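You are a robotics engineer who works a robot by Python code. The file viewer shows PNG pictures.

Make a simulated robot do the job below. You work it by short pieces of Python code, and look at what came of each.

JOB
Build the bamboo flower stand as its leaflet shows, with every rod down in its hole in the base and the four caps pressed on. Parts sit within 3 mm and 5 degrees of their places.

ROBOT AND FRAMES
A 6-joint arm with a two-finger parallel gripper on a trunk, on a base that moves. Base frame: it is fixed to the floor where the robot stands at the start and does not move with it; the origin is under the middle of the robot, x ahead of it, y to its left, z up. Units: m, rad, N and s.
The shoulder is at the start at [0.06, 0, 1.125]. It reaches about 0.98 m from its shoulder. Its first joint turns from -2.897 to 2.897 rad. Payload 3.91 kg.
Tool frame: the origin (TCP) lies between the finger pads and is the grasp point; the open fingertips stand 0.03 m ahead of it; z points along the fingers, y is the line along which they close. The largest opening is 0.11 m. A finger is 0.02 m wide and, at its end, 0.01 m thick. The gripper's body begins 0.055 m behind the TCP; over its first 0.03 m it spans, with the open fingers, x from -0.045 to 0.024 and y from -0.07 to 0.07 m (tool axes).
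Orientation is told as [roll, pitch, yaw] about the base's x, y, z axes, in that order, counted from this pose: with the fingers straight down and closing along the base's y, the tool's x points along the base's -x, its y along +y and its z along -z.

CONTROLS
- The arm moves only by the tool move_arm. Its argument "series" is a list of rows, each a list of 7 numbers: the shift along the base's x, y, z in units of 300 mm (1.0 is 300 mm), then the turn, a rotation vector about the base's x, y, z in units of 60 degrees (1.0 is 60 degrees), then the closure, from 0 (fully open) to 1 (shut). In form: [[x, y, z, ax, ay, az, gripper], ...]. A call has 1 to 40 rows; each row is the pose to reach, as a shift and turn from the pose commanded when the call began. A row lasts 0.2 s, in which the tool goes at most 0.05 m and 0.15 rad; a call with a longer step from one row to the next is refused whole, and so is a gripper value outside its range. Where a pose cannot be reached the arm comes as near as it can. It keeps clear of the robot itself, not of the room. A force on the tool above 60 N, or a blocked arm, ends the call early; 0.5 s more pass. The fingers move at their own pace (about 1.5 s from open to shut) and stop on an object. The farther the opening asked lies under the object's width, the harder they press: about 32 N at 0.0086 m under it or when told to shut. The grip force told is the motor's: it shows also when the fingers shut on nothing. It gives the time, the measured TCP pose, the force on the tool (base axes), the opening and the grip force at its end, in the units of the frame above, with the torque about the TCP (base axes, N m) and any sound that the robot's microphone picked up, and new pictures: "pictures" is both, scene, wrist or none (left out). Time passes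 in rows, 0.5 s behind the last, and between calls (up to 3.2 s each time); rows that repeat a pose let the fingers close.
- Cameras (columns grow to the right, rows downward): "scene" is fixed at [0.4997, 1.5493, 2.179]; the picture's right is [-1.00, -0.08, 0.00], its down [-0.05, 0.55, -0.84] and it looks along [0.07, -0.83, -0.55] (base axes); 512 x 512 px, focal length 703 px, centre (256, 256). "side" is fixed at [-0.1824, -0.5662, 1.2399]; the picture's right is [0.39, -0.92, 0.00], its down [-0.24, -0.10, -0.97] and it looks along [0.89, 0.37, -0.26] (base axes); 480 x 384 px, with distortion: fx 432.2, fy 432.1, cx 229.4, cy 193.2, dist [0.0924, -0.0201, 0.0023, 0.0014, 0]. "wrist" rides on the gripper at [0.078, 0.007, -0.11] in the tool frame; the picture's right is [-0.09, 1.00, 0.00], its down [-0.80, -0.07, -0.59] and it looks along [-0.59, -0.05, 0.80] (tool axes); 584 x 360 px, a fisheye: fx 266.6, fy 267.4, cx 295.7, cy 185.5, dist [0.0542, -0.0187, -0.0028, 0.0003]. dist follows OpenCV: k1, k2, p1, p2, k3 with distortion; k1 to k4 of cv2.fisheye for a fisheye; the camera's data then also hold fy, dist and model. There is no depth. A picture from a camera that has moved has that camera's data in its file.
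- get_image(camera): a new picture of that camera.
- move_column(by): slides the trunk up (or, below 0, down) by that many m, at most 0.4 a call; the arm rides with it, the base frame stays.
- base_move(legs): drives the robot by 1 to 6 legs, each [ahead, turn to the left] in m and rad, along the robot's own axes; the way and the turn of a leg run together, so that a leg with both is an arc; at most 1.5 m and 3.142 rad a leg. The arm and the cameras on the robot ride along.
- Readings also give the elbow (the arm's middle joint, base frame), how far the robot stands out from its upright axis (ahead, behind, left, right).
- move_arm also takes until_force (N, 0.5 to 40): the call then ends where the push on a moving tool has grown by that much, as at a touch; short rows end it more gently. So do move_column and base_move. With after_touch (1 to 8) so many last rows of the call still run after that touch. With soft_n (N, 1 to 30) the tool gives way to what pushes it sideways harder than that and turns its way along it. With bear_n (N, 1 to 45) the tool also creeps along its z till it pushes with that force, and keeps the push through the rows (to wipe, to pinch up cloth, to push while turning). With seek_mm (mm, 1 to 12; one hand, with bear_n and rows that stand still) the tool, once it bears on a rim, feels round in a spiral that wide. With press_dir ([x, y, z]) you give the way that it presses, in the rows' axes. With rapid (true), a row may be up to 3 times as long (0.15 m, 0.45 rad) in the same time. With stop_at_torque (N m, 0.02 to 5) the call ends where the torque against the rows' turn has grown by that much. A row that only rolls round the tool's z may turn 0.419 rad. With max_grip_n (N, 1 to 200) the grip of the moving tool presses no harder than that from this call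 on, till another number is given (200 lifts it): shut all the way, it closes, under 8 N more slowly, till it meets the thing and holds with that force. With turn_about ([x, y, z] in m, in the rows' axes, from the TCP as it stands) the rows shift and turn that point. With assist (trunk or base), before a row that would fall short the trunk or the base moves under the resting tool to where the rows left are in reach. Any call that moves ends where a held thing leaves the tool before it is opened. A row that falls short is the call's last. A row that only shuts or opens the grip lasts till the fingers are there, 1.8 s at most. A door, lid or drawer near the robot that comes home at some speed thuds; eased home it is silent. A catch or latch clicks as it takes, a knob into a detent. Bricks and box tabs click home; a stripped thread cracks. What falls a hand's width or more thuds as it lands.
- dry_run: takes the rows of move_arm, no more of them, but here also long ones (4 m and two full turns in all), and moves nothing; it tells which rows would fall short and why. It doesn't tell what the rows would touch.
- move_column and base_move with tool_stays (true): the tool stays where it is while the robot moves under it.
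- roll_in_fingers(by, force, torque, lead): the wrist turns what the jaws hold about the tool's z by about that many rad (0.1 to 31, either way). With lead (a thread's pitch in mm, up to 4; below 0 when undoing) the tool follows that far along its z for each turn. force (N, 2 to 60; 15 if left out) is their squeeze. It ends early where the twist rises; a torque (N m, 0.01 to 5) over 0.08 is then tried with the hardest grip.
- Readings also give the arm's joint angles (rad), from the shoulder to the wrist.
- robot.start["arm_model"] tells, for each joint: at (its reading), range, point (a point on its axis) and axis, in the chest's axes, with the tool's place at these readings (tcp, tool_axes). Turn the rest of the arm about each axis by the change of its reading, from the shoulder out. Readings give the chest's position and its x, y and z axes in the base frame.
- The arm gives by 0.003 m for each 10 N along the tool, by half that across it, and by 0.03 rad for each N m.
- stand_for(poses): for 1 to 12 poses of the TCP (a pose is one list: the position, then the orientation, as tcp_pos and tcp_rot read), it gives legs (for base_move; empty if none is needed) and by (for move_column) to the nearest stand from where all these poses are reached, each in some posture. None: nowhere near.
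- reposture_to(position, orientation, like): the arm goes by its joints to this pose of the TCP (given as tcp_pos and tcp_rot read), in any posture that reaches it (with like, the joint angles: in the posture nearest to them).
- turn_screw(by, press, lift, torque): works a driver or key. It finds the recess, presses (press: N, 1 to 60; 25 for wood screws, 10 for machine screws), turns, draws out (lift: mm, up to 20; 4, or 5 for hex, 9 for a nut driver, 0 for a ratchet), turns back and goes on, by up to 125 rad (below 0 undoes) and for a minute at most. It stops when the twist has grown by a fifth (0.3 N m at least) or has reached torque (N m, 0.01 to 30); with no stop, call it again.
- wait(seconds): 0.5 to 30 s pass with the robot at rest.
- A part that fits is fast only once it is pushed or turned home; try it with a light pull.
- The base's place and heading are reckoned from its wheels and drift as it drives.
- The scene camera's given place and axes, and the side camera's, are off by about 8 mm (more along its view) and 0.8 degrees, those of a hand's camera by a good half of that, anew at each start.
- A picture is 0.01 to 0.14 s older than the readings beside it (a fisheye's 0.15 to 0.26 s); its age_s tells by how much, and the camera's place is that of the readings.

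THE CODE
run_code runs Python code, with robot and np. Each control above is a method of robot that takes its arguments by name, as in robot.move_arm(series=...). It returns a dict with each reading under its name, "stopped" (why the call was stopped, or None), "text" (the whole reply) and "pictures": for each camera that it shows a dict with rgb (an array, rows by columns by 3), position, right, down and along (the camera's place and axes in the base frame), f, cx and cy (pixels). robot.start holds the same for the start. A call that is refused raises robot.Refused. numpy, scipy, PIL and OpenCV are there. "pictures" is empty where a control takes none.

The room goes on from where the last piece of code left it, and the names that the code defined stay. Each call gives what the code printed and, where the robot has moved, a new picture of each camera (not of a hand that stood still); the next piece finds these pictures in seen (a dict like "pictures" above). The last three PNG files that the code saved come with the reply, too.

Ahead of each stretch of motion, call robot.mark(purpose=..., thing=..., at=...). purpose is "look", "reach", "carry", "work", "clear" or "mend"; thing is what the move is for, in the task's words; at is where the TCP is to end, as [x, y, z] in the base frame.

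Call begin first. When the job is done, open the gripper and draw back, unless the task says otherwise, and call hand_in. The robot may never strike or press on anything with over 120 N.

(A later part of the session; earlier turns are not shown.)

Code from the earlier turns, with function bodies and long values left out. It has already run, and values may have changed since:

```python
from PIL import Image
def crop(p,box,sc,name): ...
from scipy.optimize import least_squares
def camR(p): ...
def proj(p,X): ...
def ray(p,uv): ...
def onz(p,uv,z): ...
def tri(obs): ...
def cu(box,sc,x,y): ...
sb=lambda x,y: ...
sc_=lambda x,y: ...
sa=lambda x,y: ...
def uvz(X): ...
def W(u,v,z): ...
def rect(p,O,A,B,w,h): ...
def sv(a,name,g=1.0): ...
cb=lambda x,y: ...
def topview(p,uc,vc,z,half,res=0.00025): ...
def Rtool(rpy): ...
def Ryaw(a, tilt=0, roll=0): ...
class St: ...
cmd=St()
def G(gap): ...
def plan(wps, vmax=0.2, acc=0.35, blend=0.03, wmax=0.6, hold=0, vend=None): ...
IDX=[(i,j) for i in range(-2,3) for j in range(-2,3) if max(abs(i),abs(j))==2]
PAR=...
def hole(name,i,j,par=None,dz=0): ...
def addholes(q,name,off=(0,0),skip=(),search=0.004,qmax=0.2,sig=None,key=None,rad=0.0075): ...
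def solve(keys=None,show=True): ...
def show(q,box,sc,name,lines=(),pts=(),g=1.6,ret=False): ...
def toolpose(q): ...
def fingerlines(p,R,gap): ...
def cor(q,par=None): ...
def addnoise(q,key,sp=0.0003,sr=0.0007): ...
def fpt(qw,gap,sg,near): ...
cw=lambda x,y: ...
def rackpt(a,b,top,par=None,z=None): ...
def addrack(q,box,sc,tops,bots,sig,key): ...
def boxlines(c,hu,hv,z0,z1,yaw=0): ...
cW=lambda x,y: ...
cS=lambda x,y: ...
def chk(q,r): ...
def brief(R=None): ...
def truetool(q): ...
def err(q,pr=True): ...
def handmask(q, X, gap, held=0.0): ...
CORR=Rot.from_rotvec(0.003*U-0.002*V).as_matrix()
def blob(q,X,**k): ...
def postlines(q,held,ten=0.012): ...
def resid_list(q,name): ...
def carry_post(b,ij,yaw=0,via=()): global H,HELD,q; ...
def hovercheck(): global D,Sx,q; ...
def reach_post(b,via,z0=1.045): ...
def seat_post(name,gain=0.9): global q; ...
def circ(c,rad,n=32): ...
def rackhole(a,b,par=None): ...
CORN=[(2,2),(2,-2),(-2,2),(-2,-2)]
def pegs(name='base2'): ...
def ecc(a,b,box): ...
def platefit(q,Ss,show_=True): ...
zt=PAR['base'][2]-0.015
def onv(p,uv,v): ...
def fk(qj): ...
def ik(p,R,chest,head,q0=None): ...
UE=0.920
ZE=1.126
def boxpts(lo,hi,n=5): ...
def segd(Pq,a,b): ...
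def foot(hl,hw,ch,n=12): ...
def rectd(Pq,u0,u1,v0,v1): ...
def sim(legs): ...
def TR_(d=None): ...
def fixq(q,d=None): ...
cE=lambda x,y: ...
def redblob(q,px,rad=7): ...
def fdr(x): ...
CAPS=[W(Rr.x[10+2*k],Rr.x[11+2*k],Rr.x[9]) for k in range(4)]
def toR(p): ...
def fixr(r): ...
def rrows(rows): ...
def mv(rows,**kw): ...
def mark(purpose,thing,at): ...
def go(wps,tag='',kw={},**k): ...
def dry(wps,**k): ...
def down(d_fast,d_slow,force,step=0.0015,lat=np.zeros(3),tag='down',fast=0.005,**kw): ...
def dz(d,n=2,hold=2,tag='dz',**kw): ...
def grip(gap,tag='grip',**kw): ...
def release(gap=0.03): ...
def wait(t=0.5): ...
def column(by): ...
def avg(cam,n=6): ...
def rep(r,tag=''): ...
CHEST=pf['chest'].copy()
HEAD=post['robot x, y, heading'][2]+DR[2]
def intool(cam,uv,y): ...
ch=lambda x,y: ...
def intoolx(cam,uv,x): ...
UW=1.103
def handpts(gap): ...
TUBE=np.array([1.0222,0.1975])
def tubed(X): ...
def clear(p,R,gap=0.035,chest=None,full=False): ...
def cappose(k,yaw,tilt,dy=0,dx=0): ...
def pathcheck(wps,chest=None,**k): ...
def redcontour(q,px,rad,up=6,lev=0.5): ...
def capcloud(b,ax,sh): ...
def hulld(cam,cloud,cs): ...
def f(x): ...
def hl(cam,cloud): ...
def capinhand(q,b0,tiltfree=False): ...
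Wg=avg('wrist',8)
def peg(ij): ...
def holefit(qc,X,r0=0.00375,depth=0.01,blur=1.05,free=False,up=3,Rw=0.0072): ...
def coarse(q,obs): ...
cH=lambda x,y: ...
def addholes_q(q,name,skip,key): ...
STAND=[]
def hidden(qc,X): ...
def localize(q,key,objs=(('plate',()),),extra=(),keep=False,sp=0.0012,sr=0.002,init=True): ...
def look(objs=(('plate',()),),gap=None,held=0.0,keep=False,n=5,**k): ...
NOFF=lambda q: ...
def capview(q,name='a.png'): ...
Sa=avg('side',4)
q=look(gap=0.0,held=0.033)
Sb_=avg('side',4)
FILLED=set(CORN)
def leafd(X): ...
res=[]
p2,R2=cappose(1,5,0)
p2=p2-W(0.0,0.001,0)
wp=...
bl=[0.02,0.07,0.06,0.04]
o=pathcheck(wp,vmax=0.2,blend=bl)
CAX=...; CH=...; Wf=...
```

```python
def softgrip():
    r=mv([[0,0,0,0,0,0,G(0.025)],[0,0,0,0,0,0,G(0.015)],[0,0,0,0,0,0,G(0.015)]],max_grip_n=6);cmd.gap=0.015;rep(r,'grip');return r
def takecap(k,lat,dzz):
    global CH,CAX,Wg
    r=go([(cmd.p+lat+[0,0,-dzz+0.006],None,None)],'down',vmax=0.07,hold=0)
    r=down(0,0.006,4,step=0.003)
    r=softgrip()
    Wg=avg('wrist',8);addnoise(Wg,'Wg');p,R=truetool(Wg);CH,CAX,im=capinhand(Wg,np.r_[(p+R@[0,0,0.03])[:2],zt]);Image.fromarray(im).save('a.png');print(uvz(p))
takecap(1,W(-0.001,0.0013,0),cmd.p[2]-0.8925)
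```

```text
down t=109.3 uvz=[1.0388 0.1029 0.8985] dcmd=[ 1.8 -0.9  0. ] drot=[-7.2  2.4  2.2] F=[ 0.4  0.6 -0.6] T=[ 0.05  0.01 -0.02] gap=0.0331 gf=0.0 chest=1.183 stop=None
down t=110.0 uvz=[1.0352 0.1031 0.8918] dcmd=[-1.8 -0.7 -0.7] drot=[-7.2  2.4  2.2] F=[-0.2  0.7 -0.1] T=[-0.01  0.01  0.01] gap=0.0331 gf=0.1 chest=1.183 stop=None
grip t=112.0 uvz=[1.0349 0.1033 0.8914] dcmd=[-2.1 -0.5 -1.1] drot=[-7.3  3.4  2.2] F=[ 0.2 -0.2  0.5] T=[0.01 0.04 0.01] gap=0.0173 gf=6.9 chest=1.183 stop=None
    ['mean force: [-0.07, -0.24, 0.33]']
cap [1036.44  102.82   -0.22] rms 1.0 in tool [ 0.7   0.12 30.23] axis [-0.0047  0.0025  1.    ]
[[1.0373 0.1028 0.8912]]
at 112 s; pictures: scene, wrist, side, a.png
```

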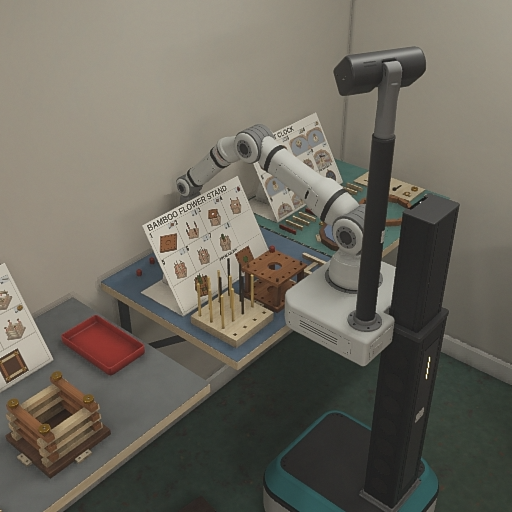

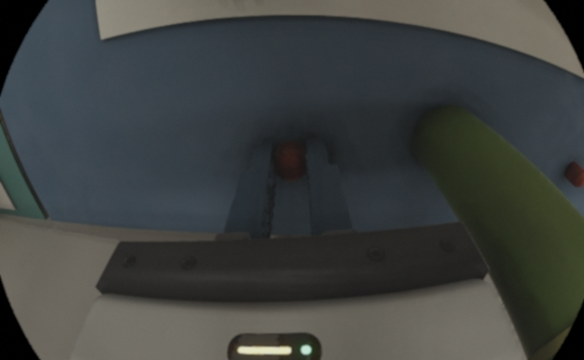

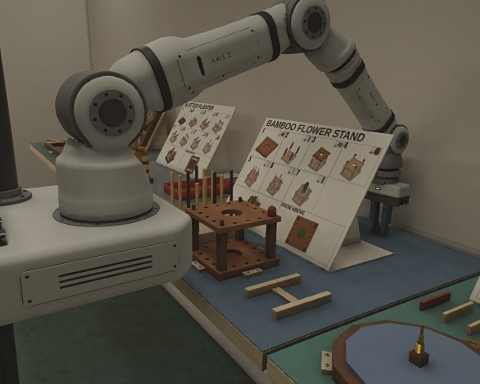

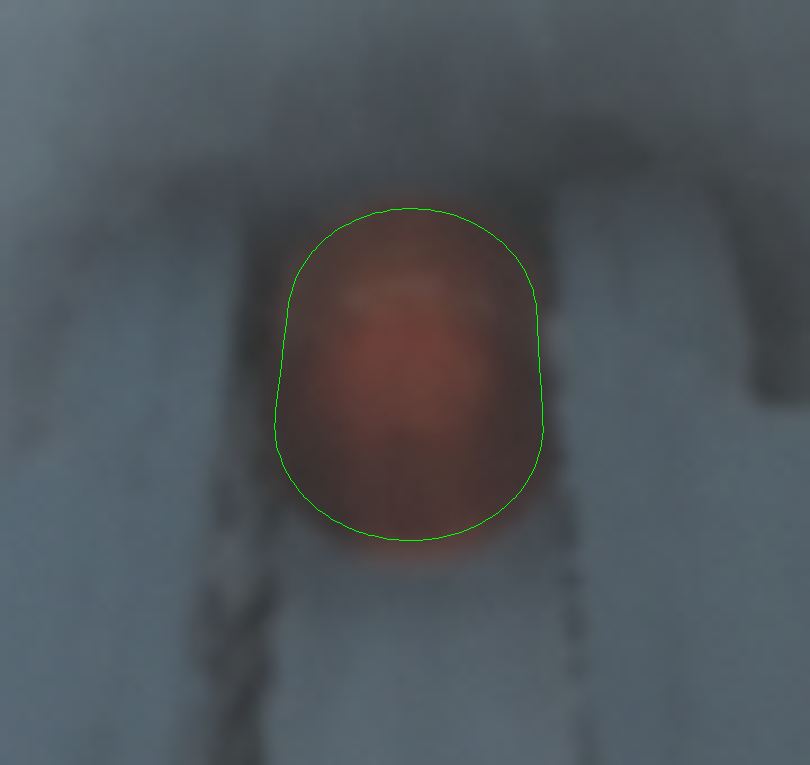

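```python
CH=np.array([0.0004,0.0001,0.0312]);CAX=np.array([0,0,-1.])
Rn=CORR@Ryaw(0);H=peg((2,2));tg=H+[0,0,0.008]-Ryaw(0)@CH-W(0.0002,0.001,0)
mark('carry','second cap',tg-[0,0,0.018])
wp=[(cmd.p+W(0.001,-0.006,0.04),None,None),(W(1.039,0.02,0.965),None,None),(W(1.03,-0.095,1.0),None,None),(W(0.79,-0.095,1.05),Rn,None),(W(0.70,0.13,1.06),Rn,None),(tg+[0,0,0.035],Rn,None),(tg,Rn,None)]
bl=[0.02,0.04,0.06,0.07,0.05,0.02]
o=pathcheck(wp,vmax=0.2,blend=bl)
if o[:,1:].min()>=11:
    r=go(wp,'cap hover',vmax=0.2,blend=bl,hold=3)
    q=look(gap=0.0,held=0.033);capview(q)
```

```text
27 rows; ik 0.0 min arm/hand/wall/tube [28. 14. 17. 14.] [0 5 3 0]
cap hover t=118.1 uvz=[0.693  0.2059 1.0122] dcmd=[-0.1  0.  -2.9] drot=[-1.   3.   3.5] F=[-0.   0.2  0.1] T=[ 0.    0.   -0.02] gap=0.0173 gf=7.6 chest=1.183 stop=None
    ['mean force: [-0.15, 0.09, 0.06]']
W33 8 pts rms 0.1 max 0.19 true [0.6944 0.2066 1.0137] true-cmd [ 1.33  0.68 -1.42] [0.1 2.2 3. ]
cap-peg [ 1.12 -0.22  6.58]
at 118 s; pictures: scene, wrist, side, a.png
```

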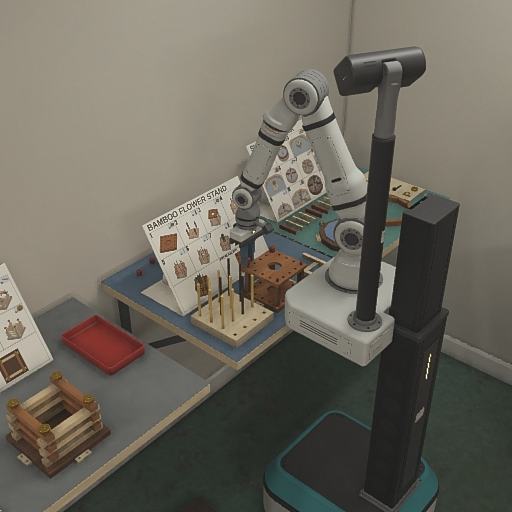

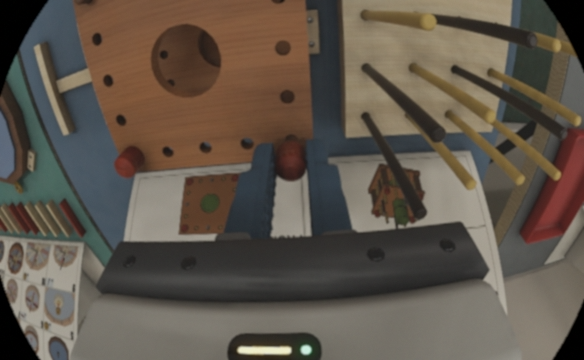

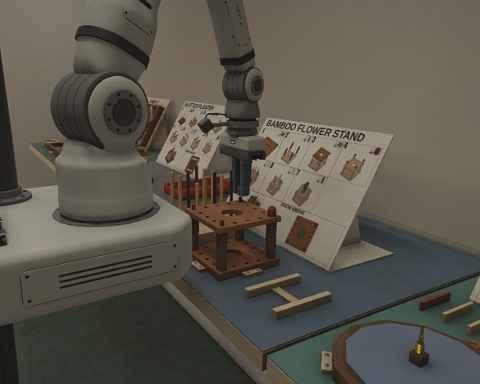

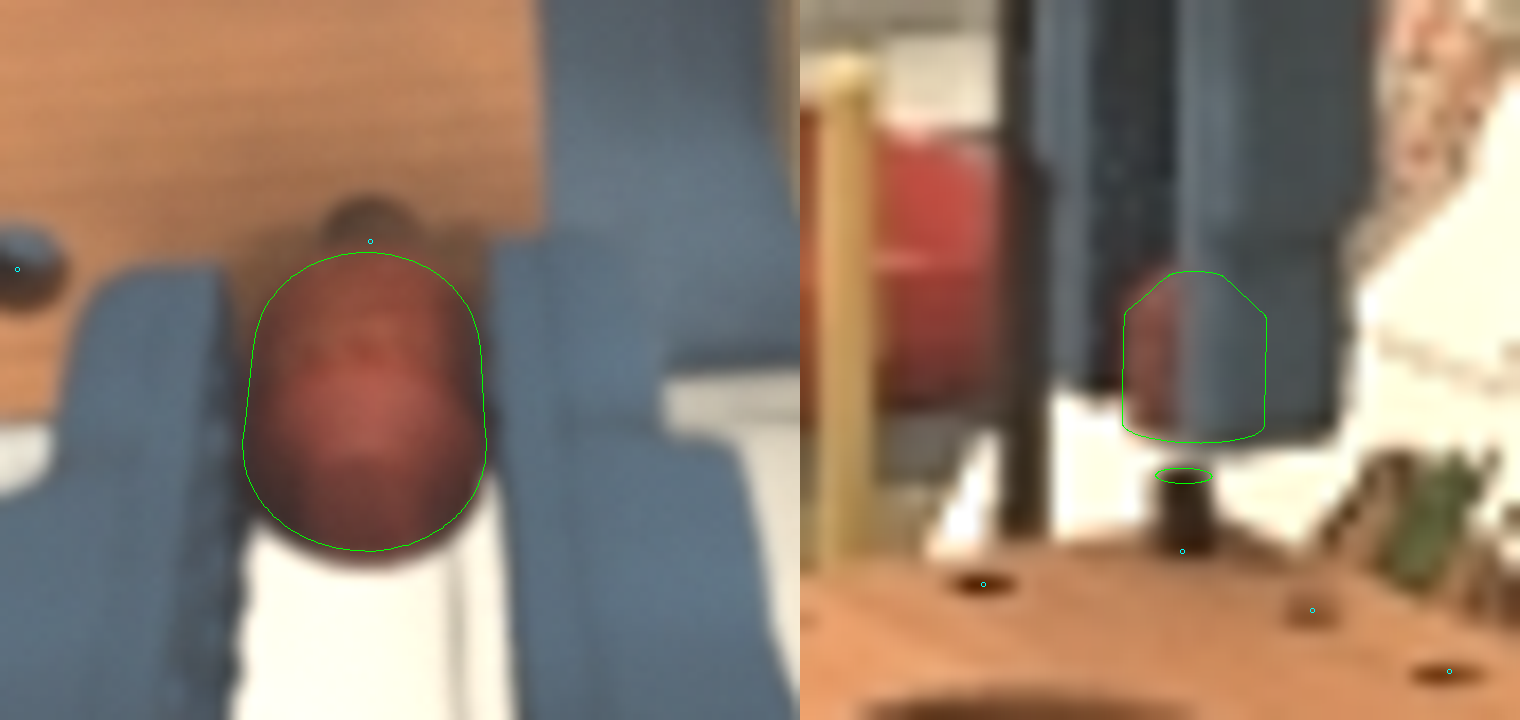

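```python
mark('work','second cap',cmd.p-[0,0,0.017])
r=down(0.0045,0.0165,6,lat=W(-0.0013,0.0003,0),step=0.0015,fast=0.0025)
q=look(gap=0.0,held=0.033);capview(q)
```

```text
down t=121.4 uvz=[0.6918 0.2056 0.9966] dcmd=[-0.  -0.6  0. ] drot=[-3.   3.   3.5] F=[ 1.2 -0.3 -0.7] T=[ 0.   -0.04 -0.03] gap=0.0173 gf=5.9 chest=1.1829 stop=stopped in row 13: the force on the tool changed by as much as was asked; the commanded pose now lies on the row's line, as far along as the tool got
    ['heard: snap']
W34 8 pts rms 0.08 max 0.15 true [0.6931 0.2069 0.9967] true-cmd [1.35 0.69 0.11] [-0.4  2.   0.7]
cap-peg [ -0.15   0.07 -10.42]
at 121 s; pictures: scene, wrist, side, a.png
```

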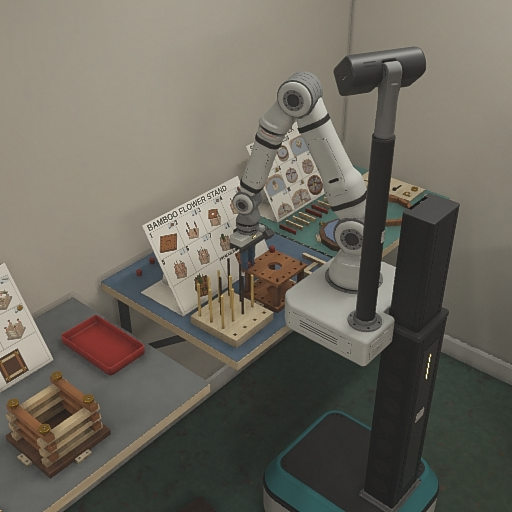

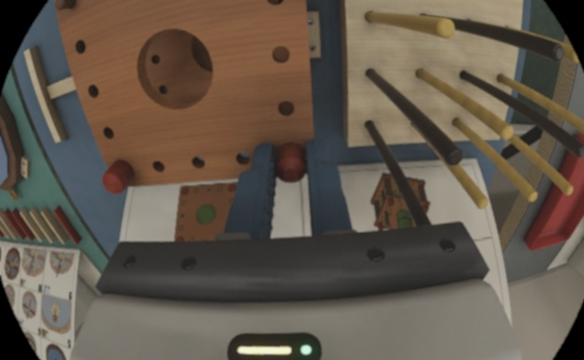

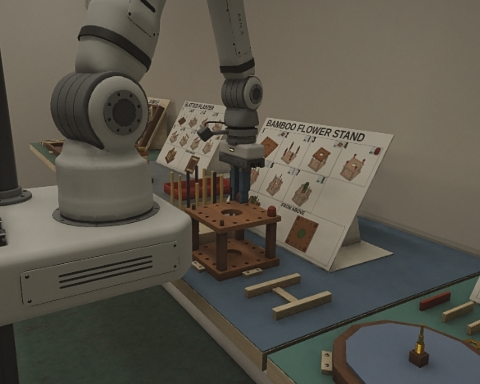

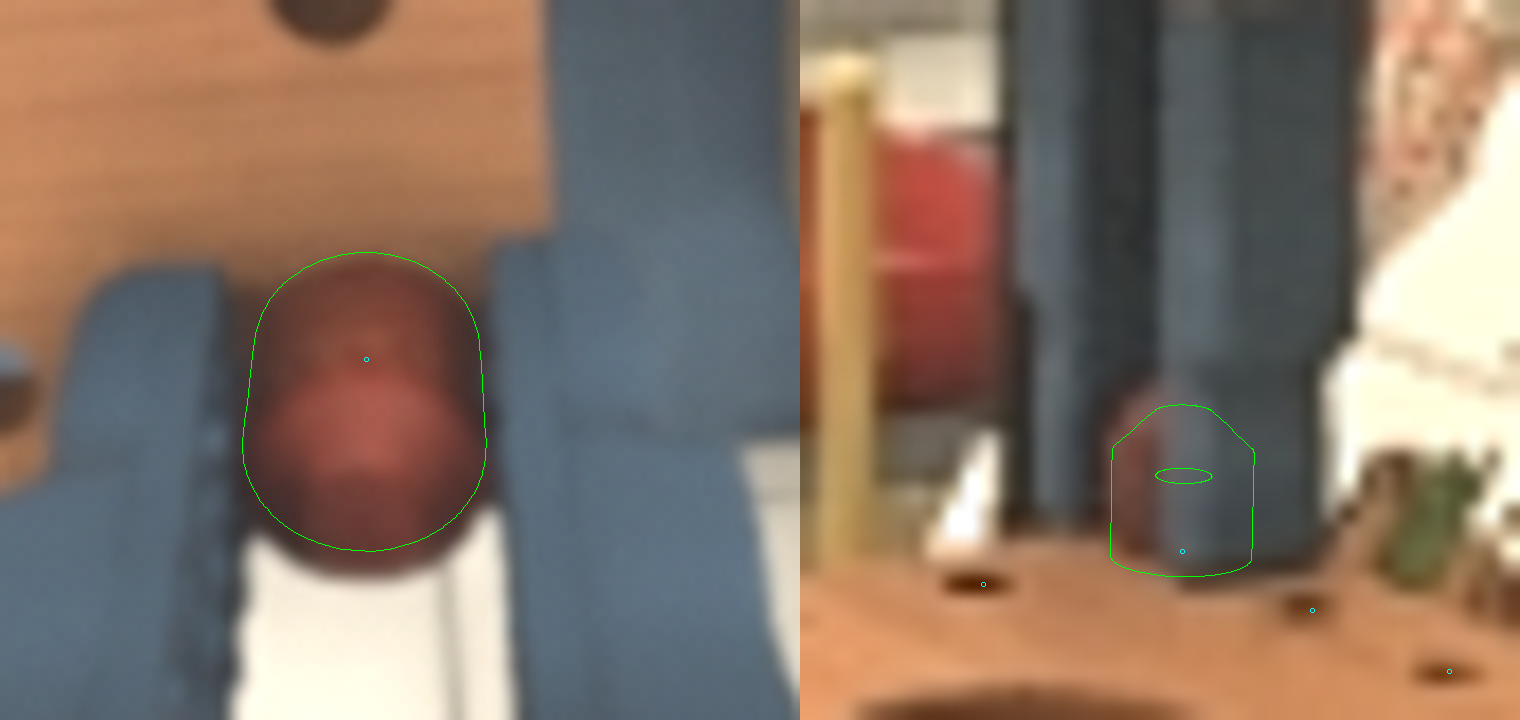

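```python
def platerise(Sa,Sb,ij):
    s1=cor(Sa);s2=cor(Sb);out=[]
    for k in IDX:
        if k in FILLED: continue
        a=blob(s1,hole('plate',*k),search=0.002);b=blob(s2,hole('plate',*k)+[0,0,0.001],search=0.003)
        if a and b and a[1]<0.13 and b[1]<0.13 and a[2]>0.3 and b[2]>0.3: out.append((k,round(float(a[0][1]-b[0][1])*2.1,1)))
    return out
def pulltest(ij):
    Sa=avg('side',3);qa=avg('wrist',3)
    r=dz(0.0028,n=2,hold=2,tag='pull');Sb_=avg('side',3);qb=avg('wrist',3)
    print('plate rise mm',platerise(Sa,Sb_,ij),'cap in fingers',ecc(qa,qb,(278,140,303,185)))
    c=proj(cor(Sa),hole('plate',*ij))[0].astype(int);bx=(c[0]-35,c[1]-20,c[0]+35,c[1]+60)
    Image.fromarray(np.hstack([show(cor(x),bx,7,None,g=1.9,ret=True) for x in (Sa,Sb_)]+[show(dict(Sa,rgb=(Sb_['rgb']-Sa['rgb'])*3+70),bx,7,None,g=1.9,ret=True)])).save('b.png')
    r=down(0,0.0055,3,step=0.0014)
pulltest((2,2))
```

```text
pull t=122.3 uvz=[0.6919 0.2064 1.0003] dcmd=[0.2 0.2 0.9] drot=[-1.   3.   3.5] F=[ 0.1 -0.1 -1.1] T=[ 0.02 -0.05 -0.04] gap=0.0173 gf=6.2 chest=1.183 stop=None
    ['mean force: [-0.21, 0.14, -0.97]']
plate rise mm [((-2, -1), 2.6), ((-2, 0), 2.5), ((-2, 1), 3.1), ((-1, -2), 2.5), ((-1, 2), 2.7), ((0, -2), 2.2), ((0, 2), 2.5), ((1, -2), 2.6), ((2, -1), 2.3), ((2, 0), 3.2)] cap in fingers (array([ 0. , -0.1], dtype=float32), 0.996)
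down t=123.7 uvz=[0.6915 0.2056 0.9963] dcmd=[-0.3 -0.6  0. ] drot=[-3.   3.   3.5] F=[-0.2 -0.8  1.9] T=[0.04 0.   0.02] gap=0.0173 gf=5.3 chest=1.1829 stop=stopped in row 4: the force on the tool changed by as much as was asked; the commanded pose now lies on the row's line, as far along as the tool got
at 124 s; pictures: scene, wrist, side, b.png
```

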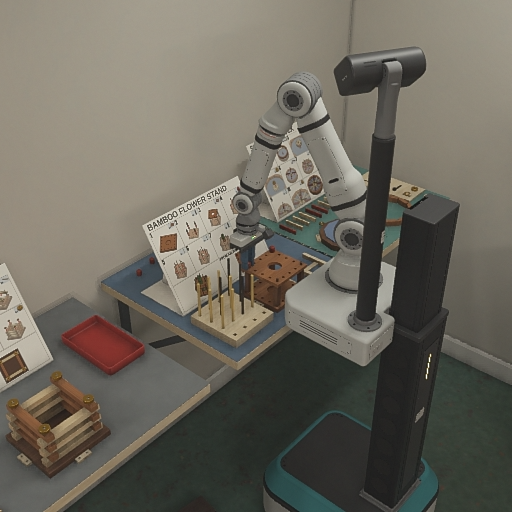

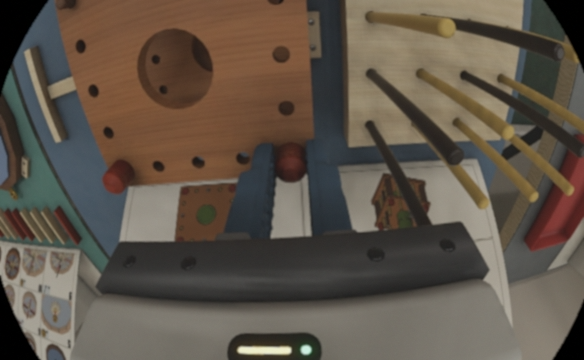

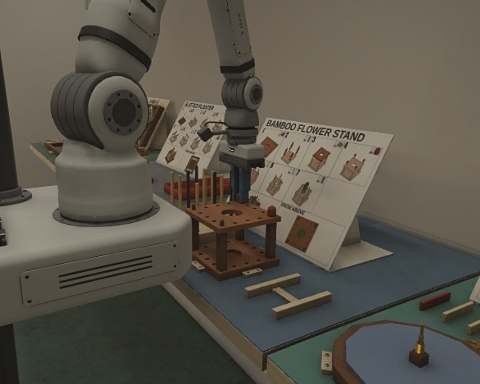

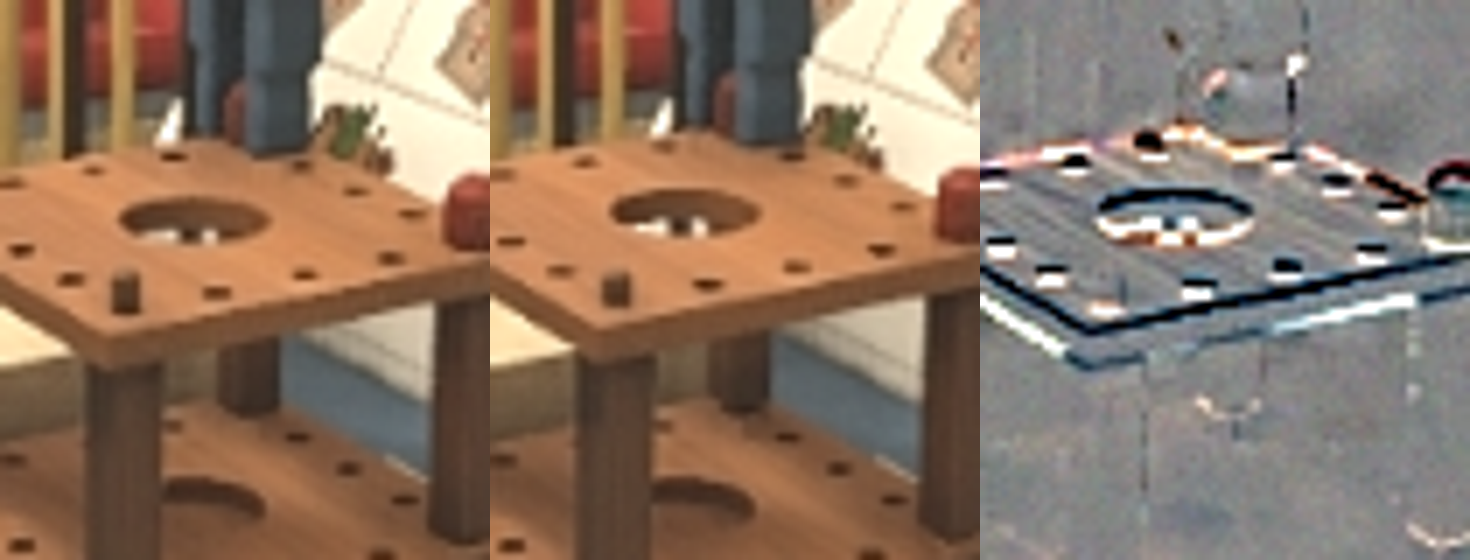

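```python
mark('clear','second cap',cmd.p+[0,0,0.05]);release(0.032);STAND.append((hole('plate',2,2),0.02,0.009))
wf=cor(Wf);Wf_cap2=Wf
b4=onz(wf,[redblob(Wf,(547,145),10)],zt+0.0086)[0];print('cap4 from last view',uvz(b4),uvz(CAPS[3]))
p4,R4=cappose(3,-2,0);R4=CORR@R4
mark('reach','third cap',p4)
wp=[(cmd.p+[0,0,0.06],None,None),(W(0.83,0.28,1.20),R4,0.034),(W(1.039,0.352,1.20),R4,None),(p4+W(-0.001,0,0.045),R4,None)]
bl=[0.04,0.07,0.09]
o=pathcheck(wp,vmax=0.2,blend=bl);print(o.T);dry(wp+[(p4,R4,None)],vmax=0.2,blend=bl+[0.01]);print(clear(p4,R4,full=True))
```

```text
release t=124.3 uvz=[0.6916 0.2054 0.9963] dcmd=[-0.1 -0.8  0. ] drot=[-3.   3.   3.5] F=[-0.2  0.3  0. ] T=[-0.01 -0.01 -0.01] gap=0.0324 gf=0.4 chest=1.183 stop=None
    ['mean force: [-0.27, 0.18, 1.35]']
cap4 from last view [[1.0407 0.3538 0.8695]] [[1.0406 0.3533 0.8695]]
23 rows; ik 0.0 min arm/hand/wall/tube [45. 18. 18. 74.] [22 18 16 19]
[[  0.   0.   0.   0.   0.   0.   0.   0.   0.   0.   0.   0.   0.   0.   0.   0.   0.   0.   0.   0.   0.   0.   0.]
 [199. 210. 220. 221. 219. 222. 230. 237. 241. 241. 239. 241. 242. 235. 216. 188. 156. 124.  95.  73.  57.  48.  45.]
 [112. 123. 133. 132. 123. 114. 105.  92.  71.  50.  44.  52.  72.  88. 101. 100.  62.  27.  18.  18.  28.  33.  32.]
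 [366. 366. 362. 346. 321. 295. 270. 241. 208. 172. 135.  99.  66.  41.  25.  19.  18.  18.  18.  18.  18.  18.  18.]
 [266. 269. 272. 265. 255. 240. 227. 215. 202. 187. 173. 165. 160. 151. 137. 120. 107.  96.  78.  74.  74.  74.  74.]]
24 every row is in reach
(array([ 0., 13., 23., 17., 74.]), array([-0.35,  1.23,  0.  ,  0.96,  0.  ,  0.95,  0.38]))
at 124 s; pictures: scene, wrist, side
```

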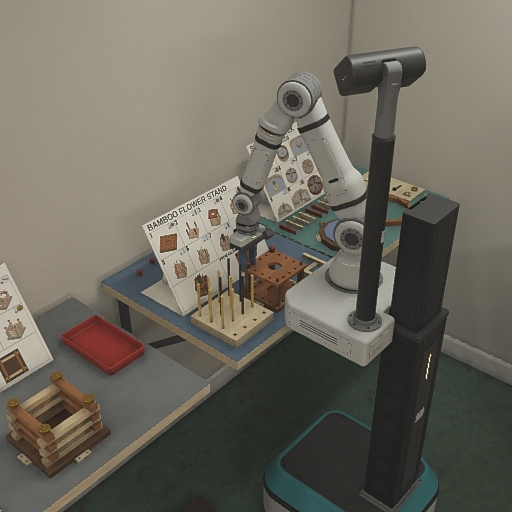

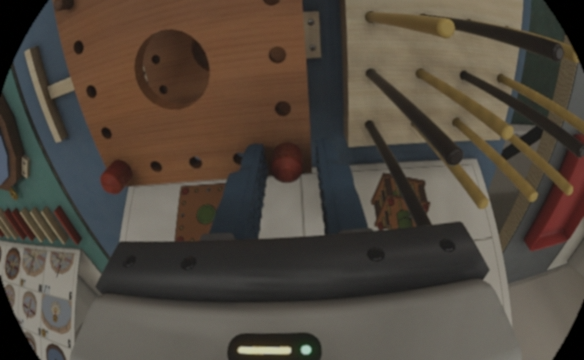

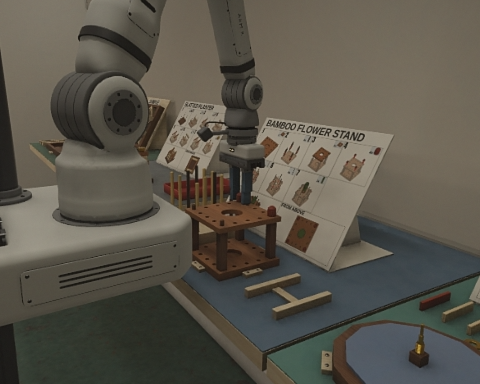

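```python
r=go(wp,'above cap4',vmax=0.18,blend=bl,hold=3)
Wf=avg('wrist',8);Cf=avg('scene',4);Sf=avg('side',4);addnoise(Wf,'Wf',0.0008,0.0015)
CH,CAX,im=capinhand(Wf,np.r_[CAPS[3][:2],zt]);p,R=truetool(Wf);print(uvz(p))
_,_,im=capinhand(Wf,np.r_[CAPS[2][:2],zt])
show(cor(Wf),(0,0,484,300),3,'a.png',pts=CAPS,lines=[[W(UW,0.0,zt),W(UW,0.46,zt)],circ(W(*TUBE,zt),0.021),circ(W(*TUBE,1.031),0.021)],g=2.0)
show(cor(Cf),(90,130,250,310),6,'b.png',lines=fingerlines(p,R,0.0366),pts=CAPS,g=1.5)
def frame(S,C=None,pr=True):
    # pose of top plate and base from the fixed cameras
    out={}
    for name in ('plate','base2'):
        ob=[]
        for Q in (S,C):
            if Q is None: continue
            sc=cor(Q)
            for k in IDX:
                if k in FILLED: continue
                b=blob(sc,hole(name,*k),search=0.003)
                if b is not None and b[1]<0.12 and b[2]>0.35: ob.append((sc,k,b[0]))
        def f(x):
            par=dict(PAR);par[name]=PAR[name]+[x[0],x[1],0,x[2]];return np.r_[np.concatenate([(proj(sc,hole(name,*k,par))[0]-px)/0.15 for sc,k,px in ob]),x[2]/0.01]
        R=least_squares(f,np.zeros(3),loss='soft_l1',x_scale=0.001);out[name]=R.x
        if pr: print(name,len(ob),'shift',(R.x*1000).round(2),'rms',(np.sqrt((R.fun**2).mean())*0.15).round(2))
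    return out
frame(Sf,Cf);
```

```text
above cap4 t=129.8 uvz=[1.0387 0.3533 0.9363] dcmd=[-1.  -0.  -1.6] drot=[-1.1 -1.1  1.4] F=[-0.4 -0.1 -0.1] T=[0.   0.01 0.  ] gap=0.0332 gf=0.0 chest=1.183 stop=None
    ['mean force: [0.11, -0.18, 0.2]']
cap [1039.61  350.61    0.31] rms 0.24 in tool [-1.37 -0.11 78.02] axis [ 0.0032 -0.0022  1.    ]
[[1.038  0.3506 0.9389]]
cap [1060.    273.65    0.22] rms 0.32 in tool [-24.42 -76.31  77.92] axis [ 0.0032 -0.0022  1.    ]
plate 21 shift [-0.17  0.11  1.29] rms 0.11
base2 6 shift [ 0.2  -0.04  1.82] rms 0.06
at 130 s; pictures: scene, wrist, side, a.png, b.png
```

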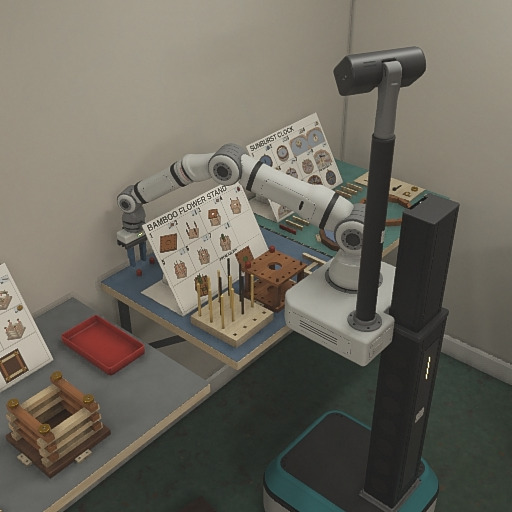

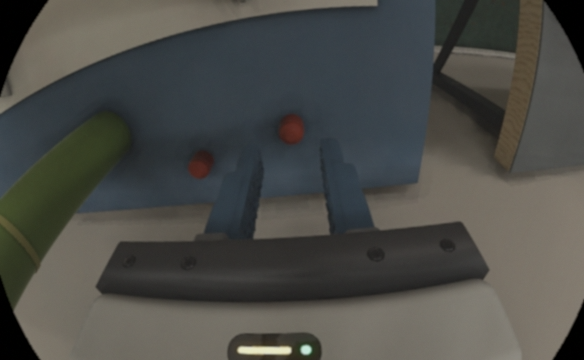

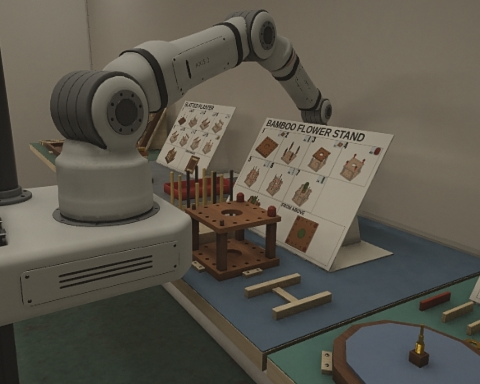

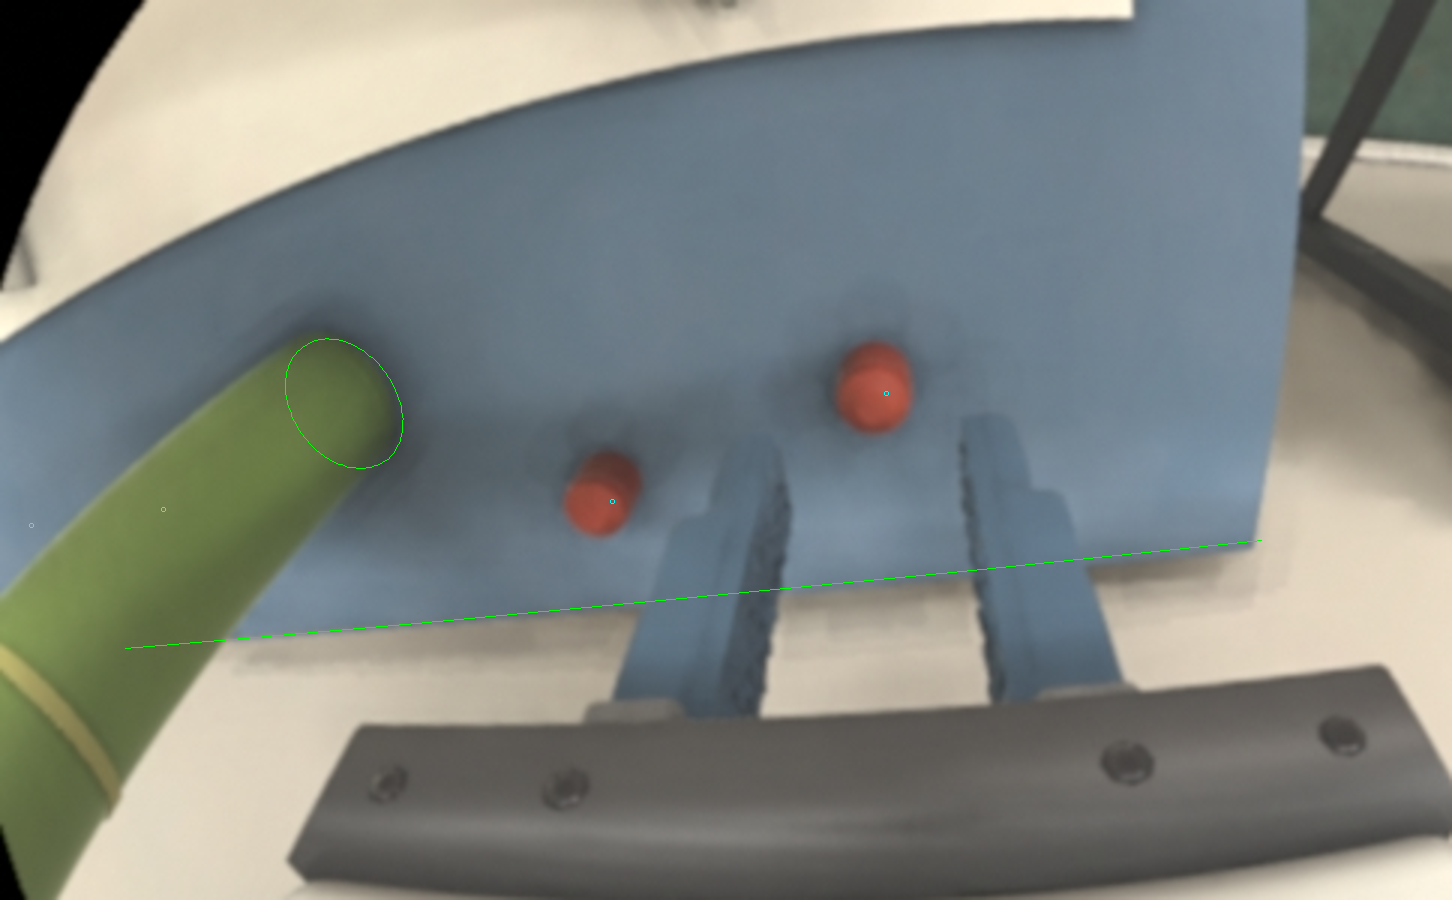

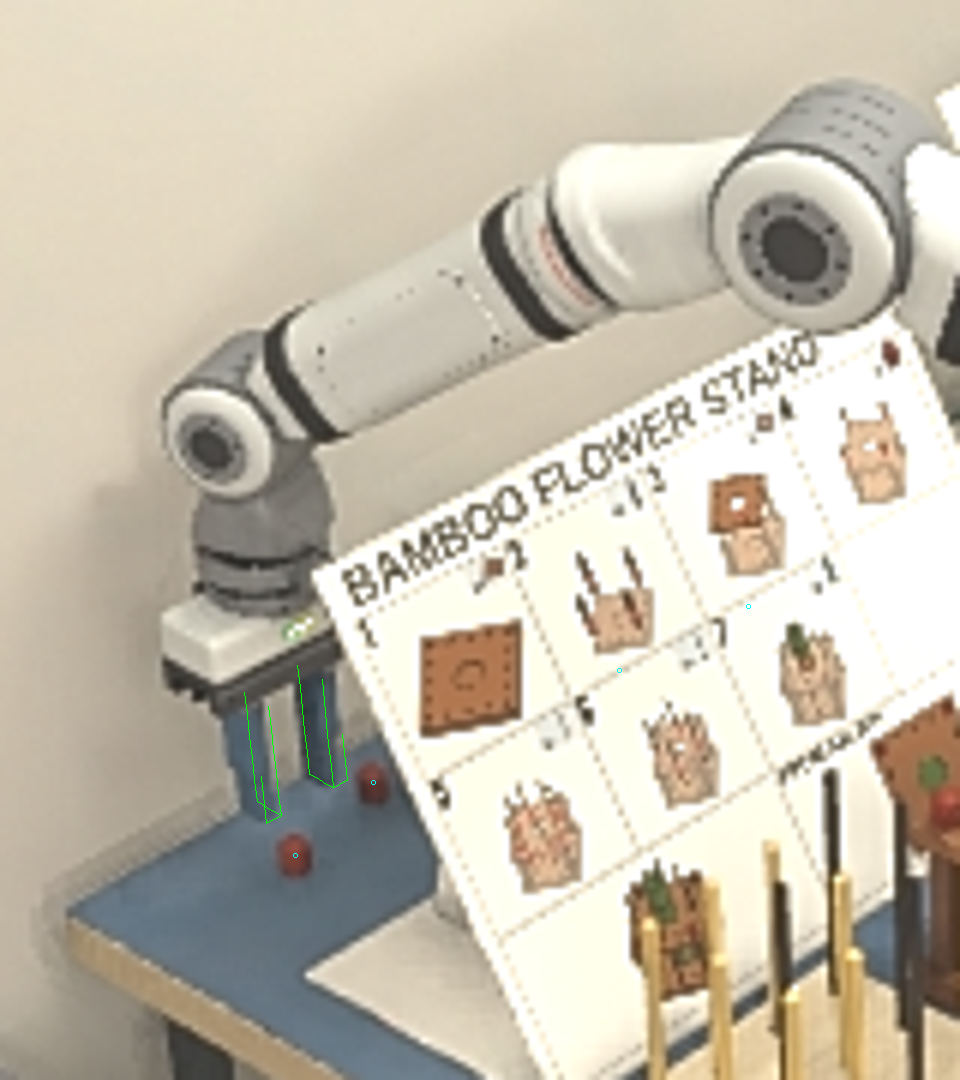

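```python
def armlines(cam,p,R,chest=None):
    qq,P_,A_,e=ik(p,R,CHEST if chest is None else chest,HEAD);wr=P_[5];tt=np.linspace(0,0.33,12);fa=wr-A_[4]*tt[:,None];rad=np.interp(tt,[0,0.04,0.2,0.33],[0.04,0.036,0.039,0.05])
    n=np.cross(A_[4],fa-cam['position']);n/=np.linalg.norm(n,axis=1,keepdims=True);return [fa+n*rad[:,None],fa-n*rad[:,None],fa]
p,R=truetool(Wf);p=p+W(0.001,0.0025,0)
edge=[[W(UE,0,ZE),W(UE,0.419,ZE)]]
Image.fromarray(np.hstack([show(cor(Sf),(230,0,350,140),6,None,lines=armlines(cor(Sf),p,R)+edge,g=1.8,ret=True),show(cor(Cf),(105,125,245,265),6,None,lines=armlines(cor(Cf),p,R)+edge,g=1.4,ret=True)])).save('a.png')
```

```text
at 130 s; pictures: a.png
```

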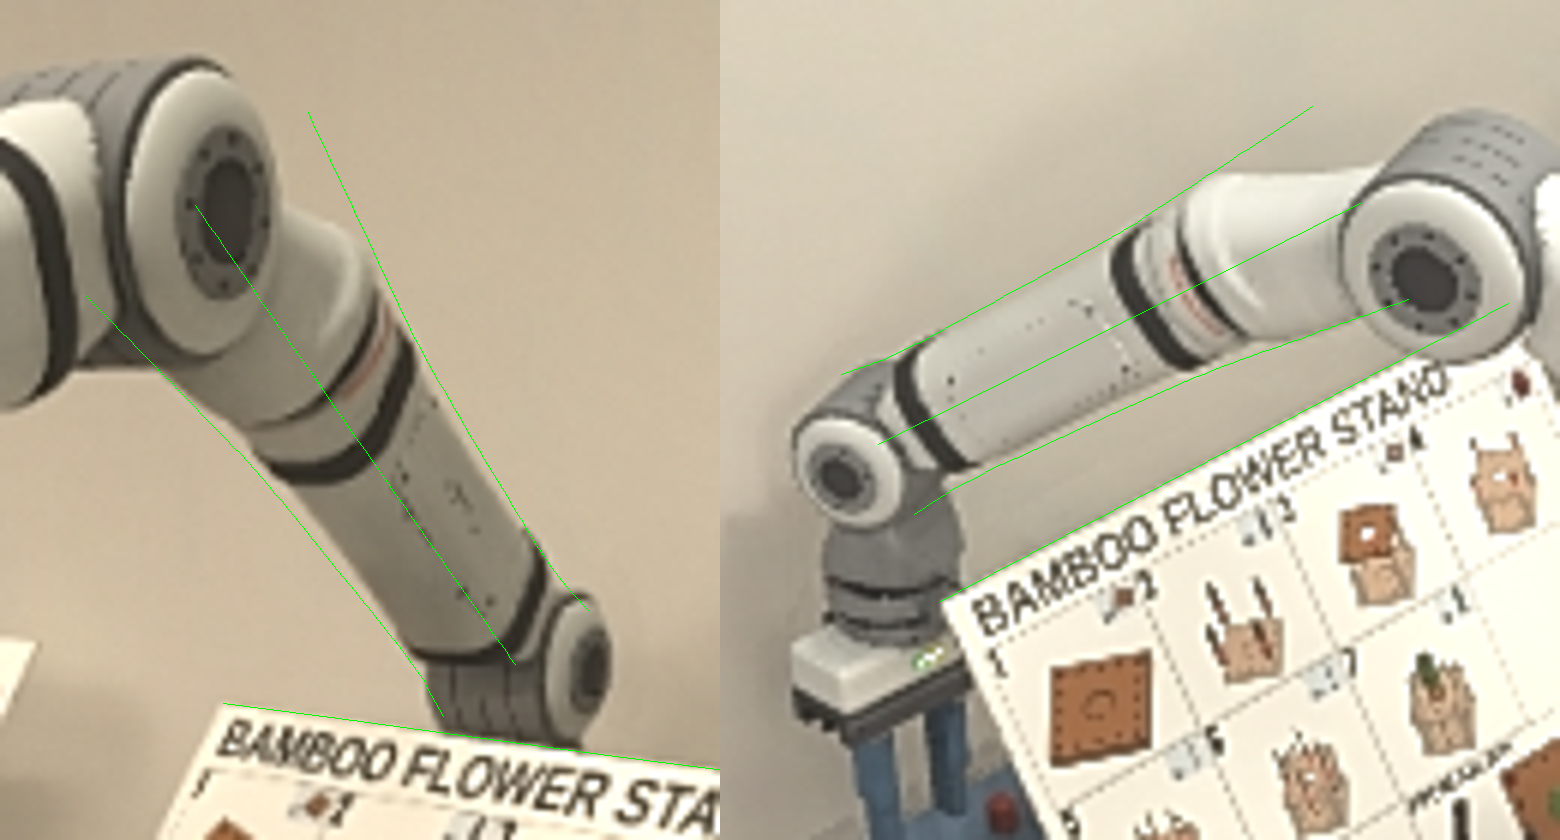

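```python
takecap(3,W(0.001,0.0,0),cmd.p[2]-0.894)
Cf=avg('scene',3);show(cor(Cf),(90,130,250,310),5,'b.png',lines=edge,g=1.5)
```

```text
down t=131.1 uvz=[1.0379 0.3519 0.8999] dcmd=[-2.7 -1.3 -0.1] drot=[-1.1 -1.1  1.4] F=[ 0.5 -0.1 -0.4] T=[-0.03  0.    0.  ] gap=0.0332 gf=0.0 chest=1.183 stop=None
down t=131.9 uvz=[1.0398 0.3528 0.8945] dcmd=[-0.9 -0.5  0.5] drot=[-1.   0.9  1.4] F=[-0.1 -0.2 -0.9] T=[ 0.   -0.04  0.03] gap=0.0332 gf=0.1 chest=1.183 stop=None
grip t=133.7 uvz=[1.0392 0.3529 0.8934] dcmd=[-1.5 -0.4 -0.6] drot=[-1.   0.9  1.4] F=[-0.6 -0.3  0.2] T=[-0.01  0.   -0.01] gap=0.0173 gf=7.4 chest=1.183 stop=None
    ['mean force: [0.29, -0.1, 0.23]']
cap [1039.29  354.08   -0.24] rms 1.05 in tool [-0.52  0.21 34.46] axis [ 0.004  -0.0041  1.    ]
[[1.0386 0.3537 0.8954]]
at 134 s; pictures: scene, wrist, side, a.png, b.png
```

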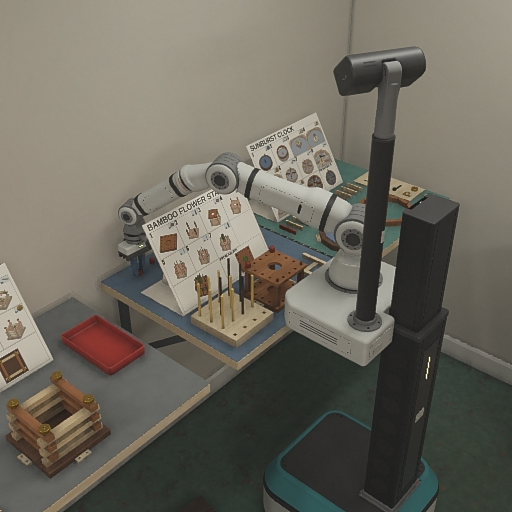

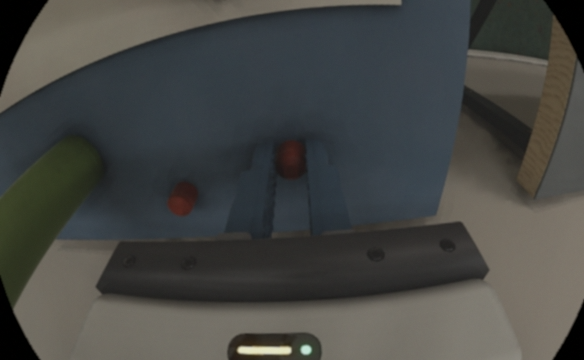

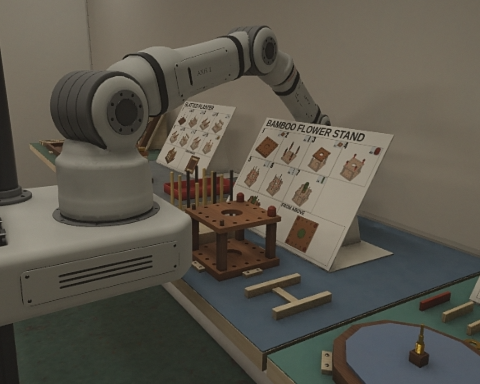

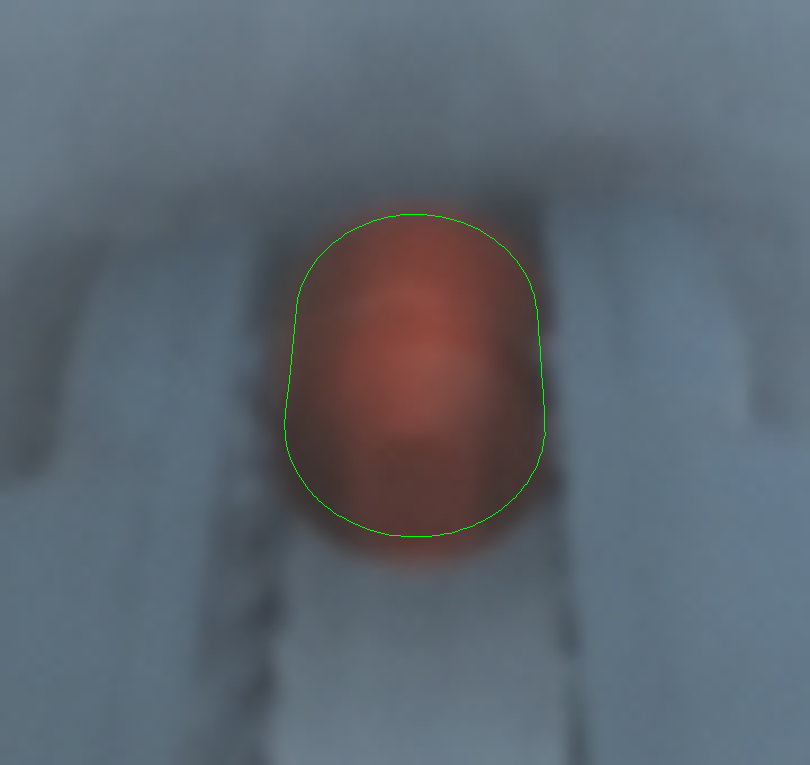

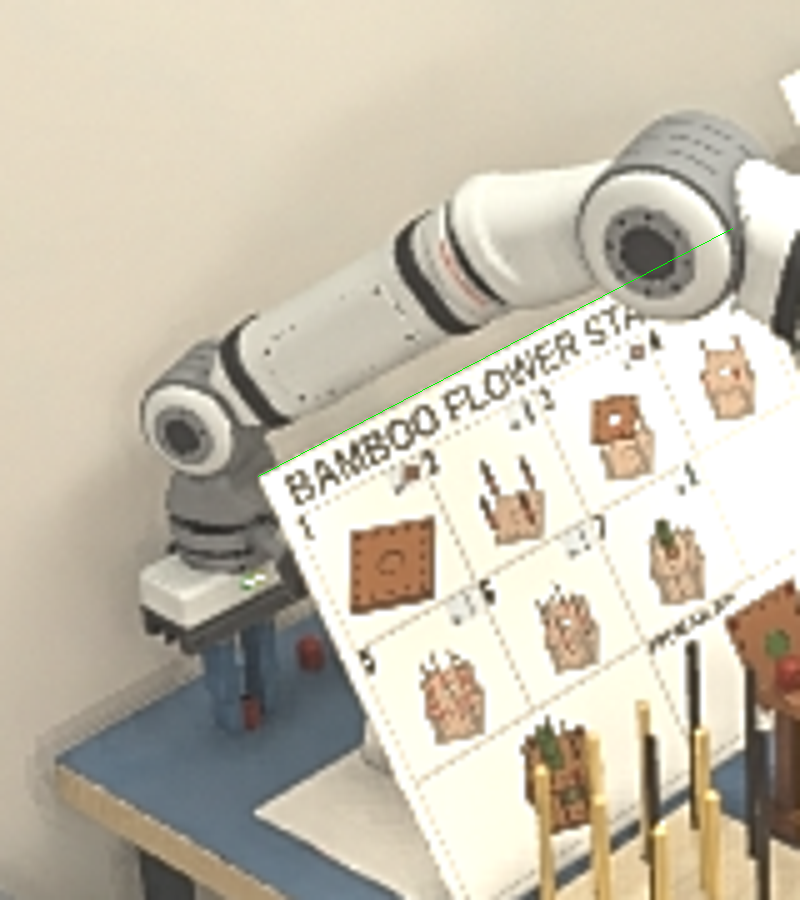

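```python
CH=np.array([-0.0004,0.0001,0.0335]);CAX=np.array([0,0,-1.])
Rn=CORR@Ryaw(0);H=peg((-2,2));tg=H+[0,0,0.008]-Ryaw(0)@CH-W(0.001,0.0007,0)
mark('carry','third cap',tg-[0,0,0.018])
DZ=0.205
wp=[(np.r_[cmd.p[:2],1.215],None,None),(W(0.84,0.29,1.225),Rn,None),(tg+[0,0,DZ+0.025],Rn,None)]
bl=[0.08,0.08]
o=pathcheck(wp,vmax=0.2,blend=bl);dry(wp+[(tg+[0,0,DZ-0.02],Rn,None)],vmax=0.2,blend=bl+[0.01])
if o[:,1:].min()>=12 and o[:,0].max()<1:
    r=go(wp,'over peg',vmax=0.2,blend=bl,hold=0)
    r=column(-DZ);CHEST=CHEST-[0,0,DZ];print(r['text'])
    if r['stopped'] is None:
        r=go([(tg,Rn,None)],'cap hover',vmax=0.08,hold=3)
        q=look(gap=0.0,held=0.033);capview(q)
```

```text
25 rows; ik 0.0 min arm/hand/wall/tube [19. 18. 17. 74.] [0 3 0 0]
27 every row is in reach
over peg t=139.1 uvz=[0.5749 0.2067 1.2468] dcmd=[-0.6 -0.4 -0.6] drot=[-1.   3.   3.5] F=[ 0.4 -0.3  0.4] T=[-0.    0.02 -0.02] gap=0.0173 gf=7.7 chest=1.183 stop=None
column t=142.2 uvz=[0.5733 0.2063 1.0428] dcmd=[-2.2 -0.8  0.4] drot=[-1.   5.   3.5] F=[ 0.   0.3 -0.1] T=[-0.05 -0.03 -0.02] gap=0.0173 gf=7.6 chest=0.9784 stop=None
t: 142.2
tcp_pos: [0.5838, -0.167, 1.0428]
tcp_rot: [0.002, 0.003, -0.629]
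contact_force: [0.2, 0.2, -0.1]
wrist_torque: [-0.06, 0.01, -0.02]
finger_gap: 0.0173
grasp_force: 7.6
joint angles: [-0.443, -0.426, 0.0, 2.402, 0.003, 1.164, 0.424]
elbow: [0.2354, -0.0939, 1.3584]
trunk travel left (down, up): [-0.403, 0.207]
robot x, y, heading: [0.3169, -0.0858, -0.643]
stands out: [0.315, 0.26, 0.263, 0.263]
chest position: [0.3177, -0.0854, 0.9784]
chest axes: [[0.7993, -0.6009, 0.0], [0.6009, 0.7993, 0.0], [0.0, 0.0, 1.0]]
cap hover t=143.4 uvz=[0.5749 0.2072 1.0176] dcmd=[-0.6  0.   0.2] drot=[-1.   5.   3.5] F=[-0.4 -0.2 -0.4] T=[ 0.   -0.02  0.03] gap=0.0173 gf=7.4 chest=0.9784 stop=None
    ['mean force: [0.16, -0.09, -0.19]']
W35 5 pts rms 0.07 max 0.15 true [0.5751 0.2076 1.0174] true-cmd [-0.44  0.45 -0.01] [-0.5  2.   2.8]
cap-peg [-1.44 -0.16  7.99]
at 143 s; pictures: scene, wrist, side, a.png
```

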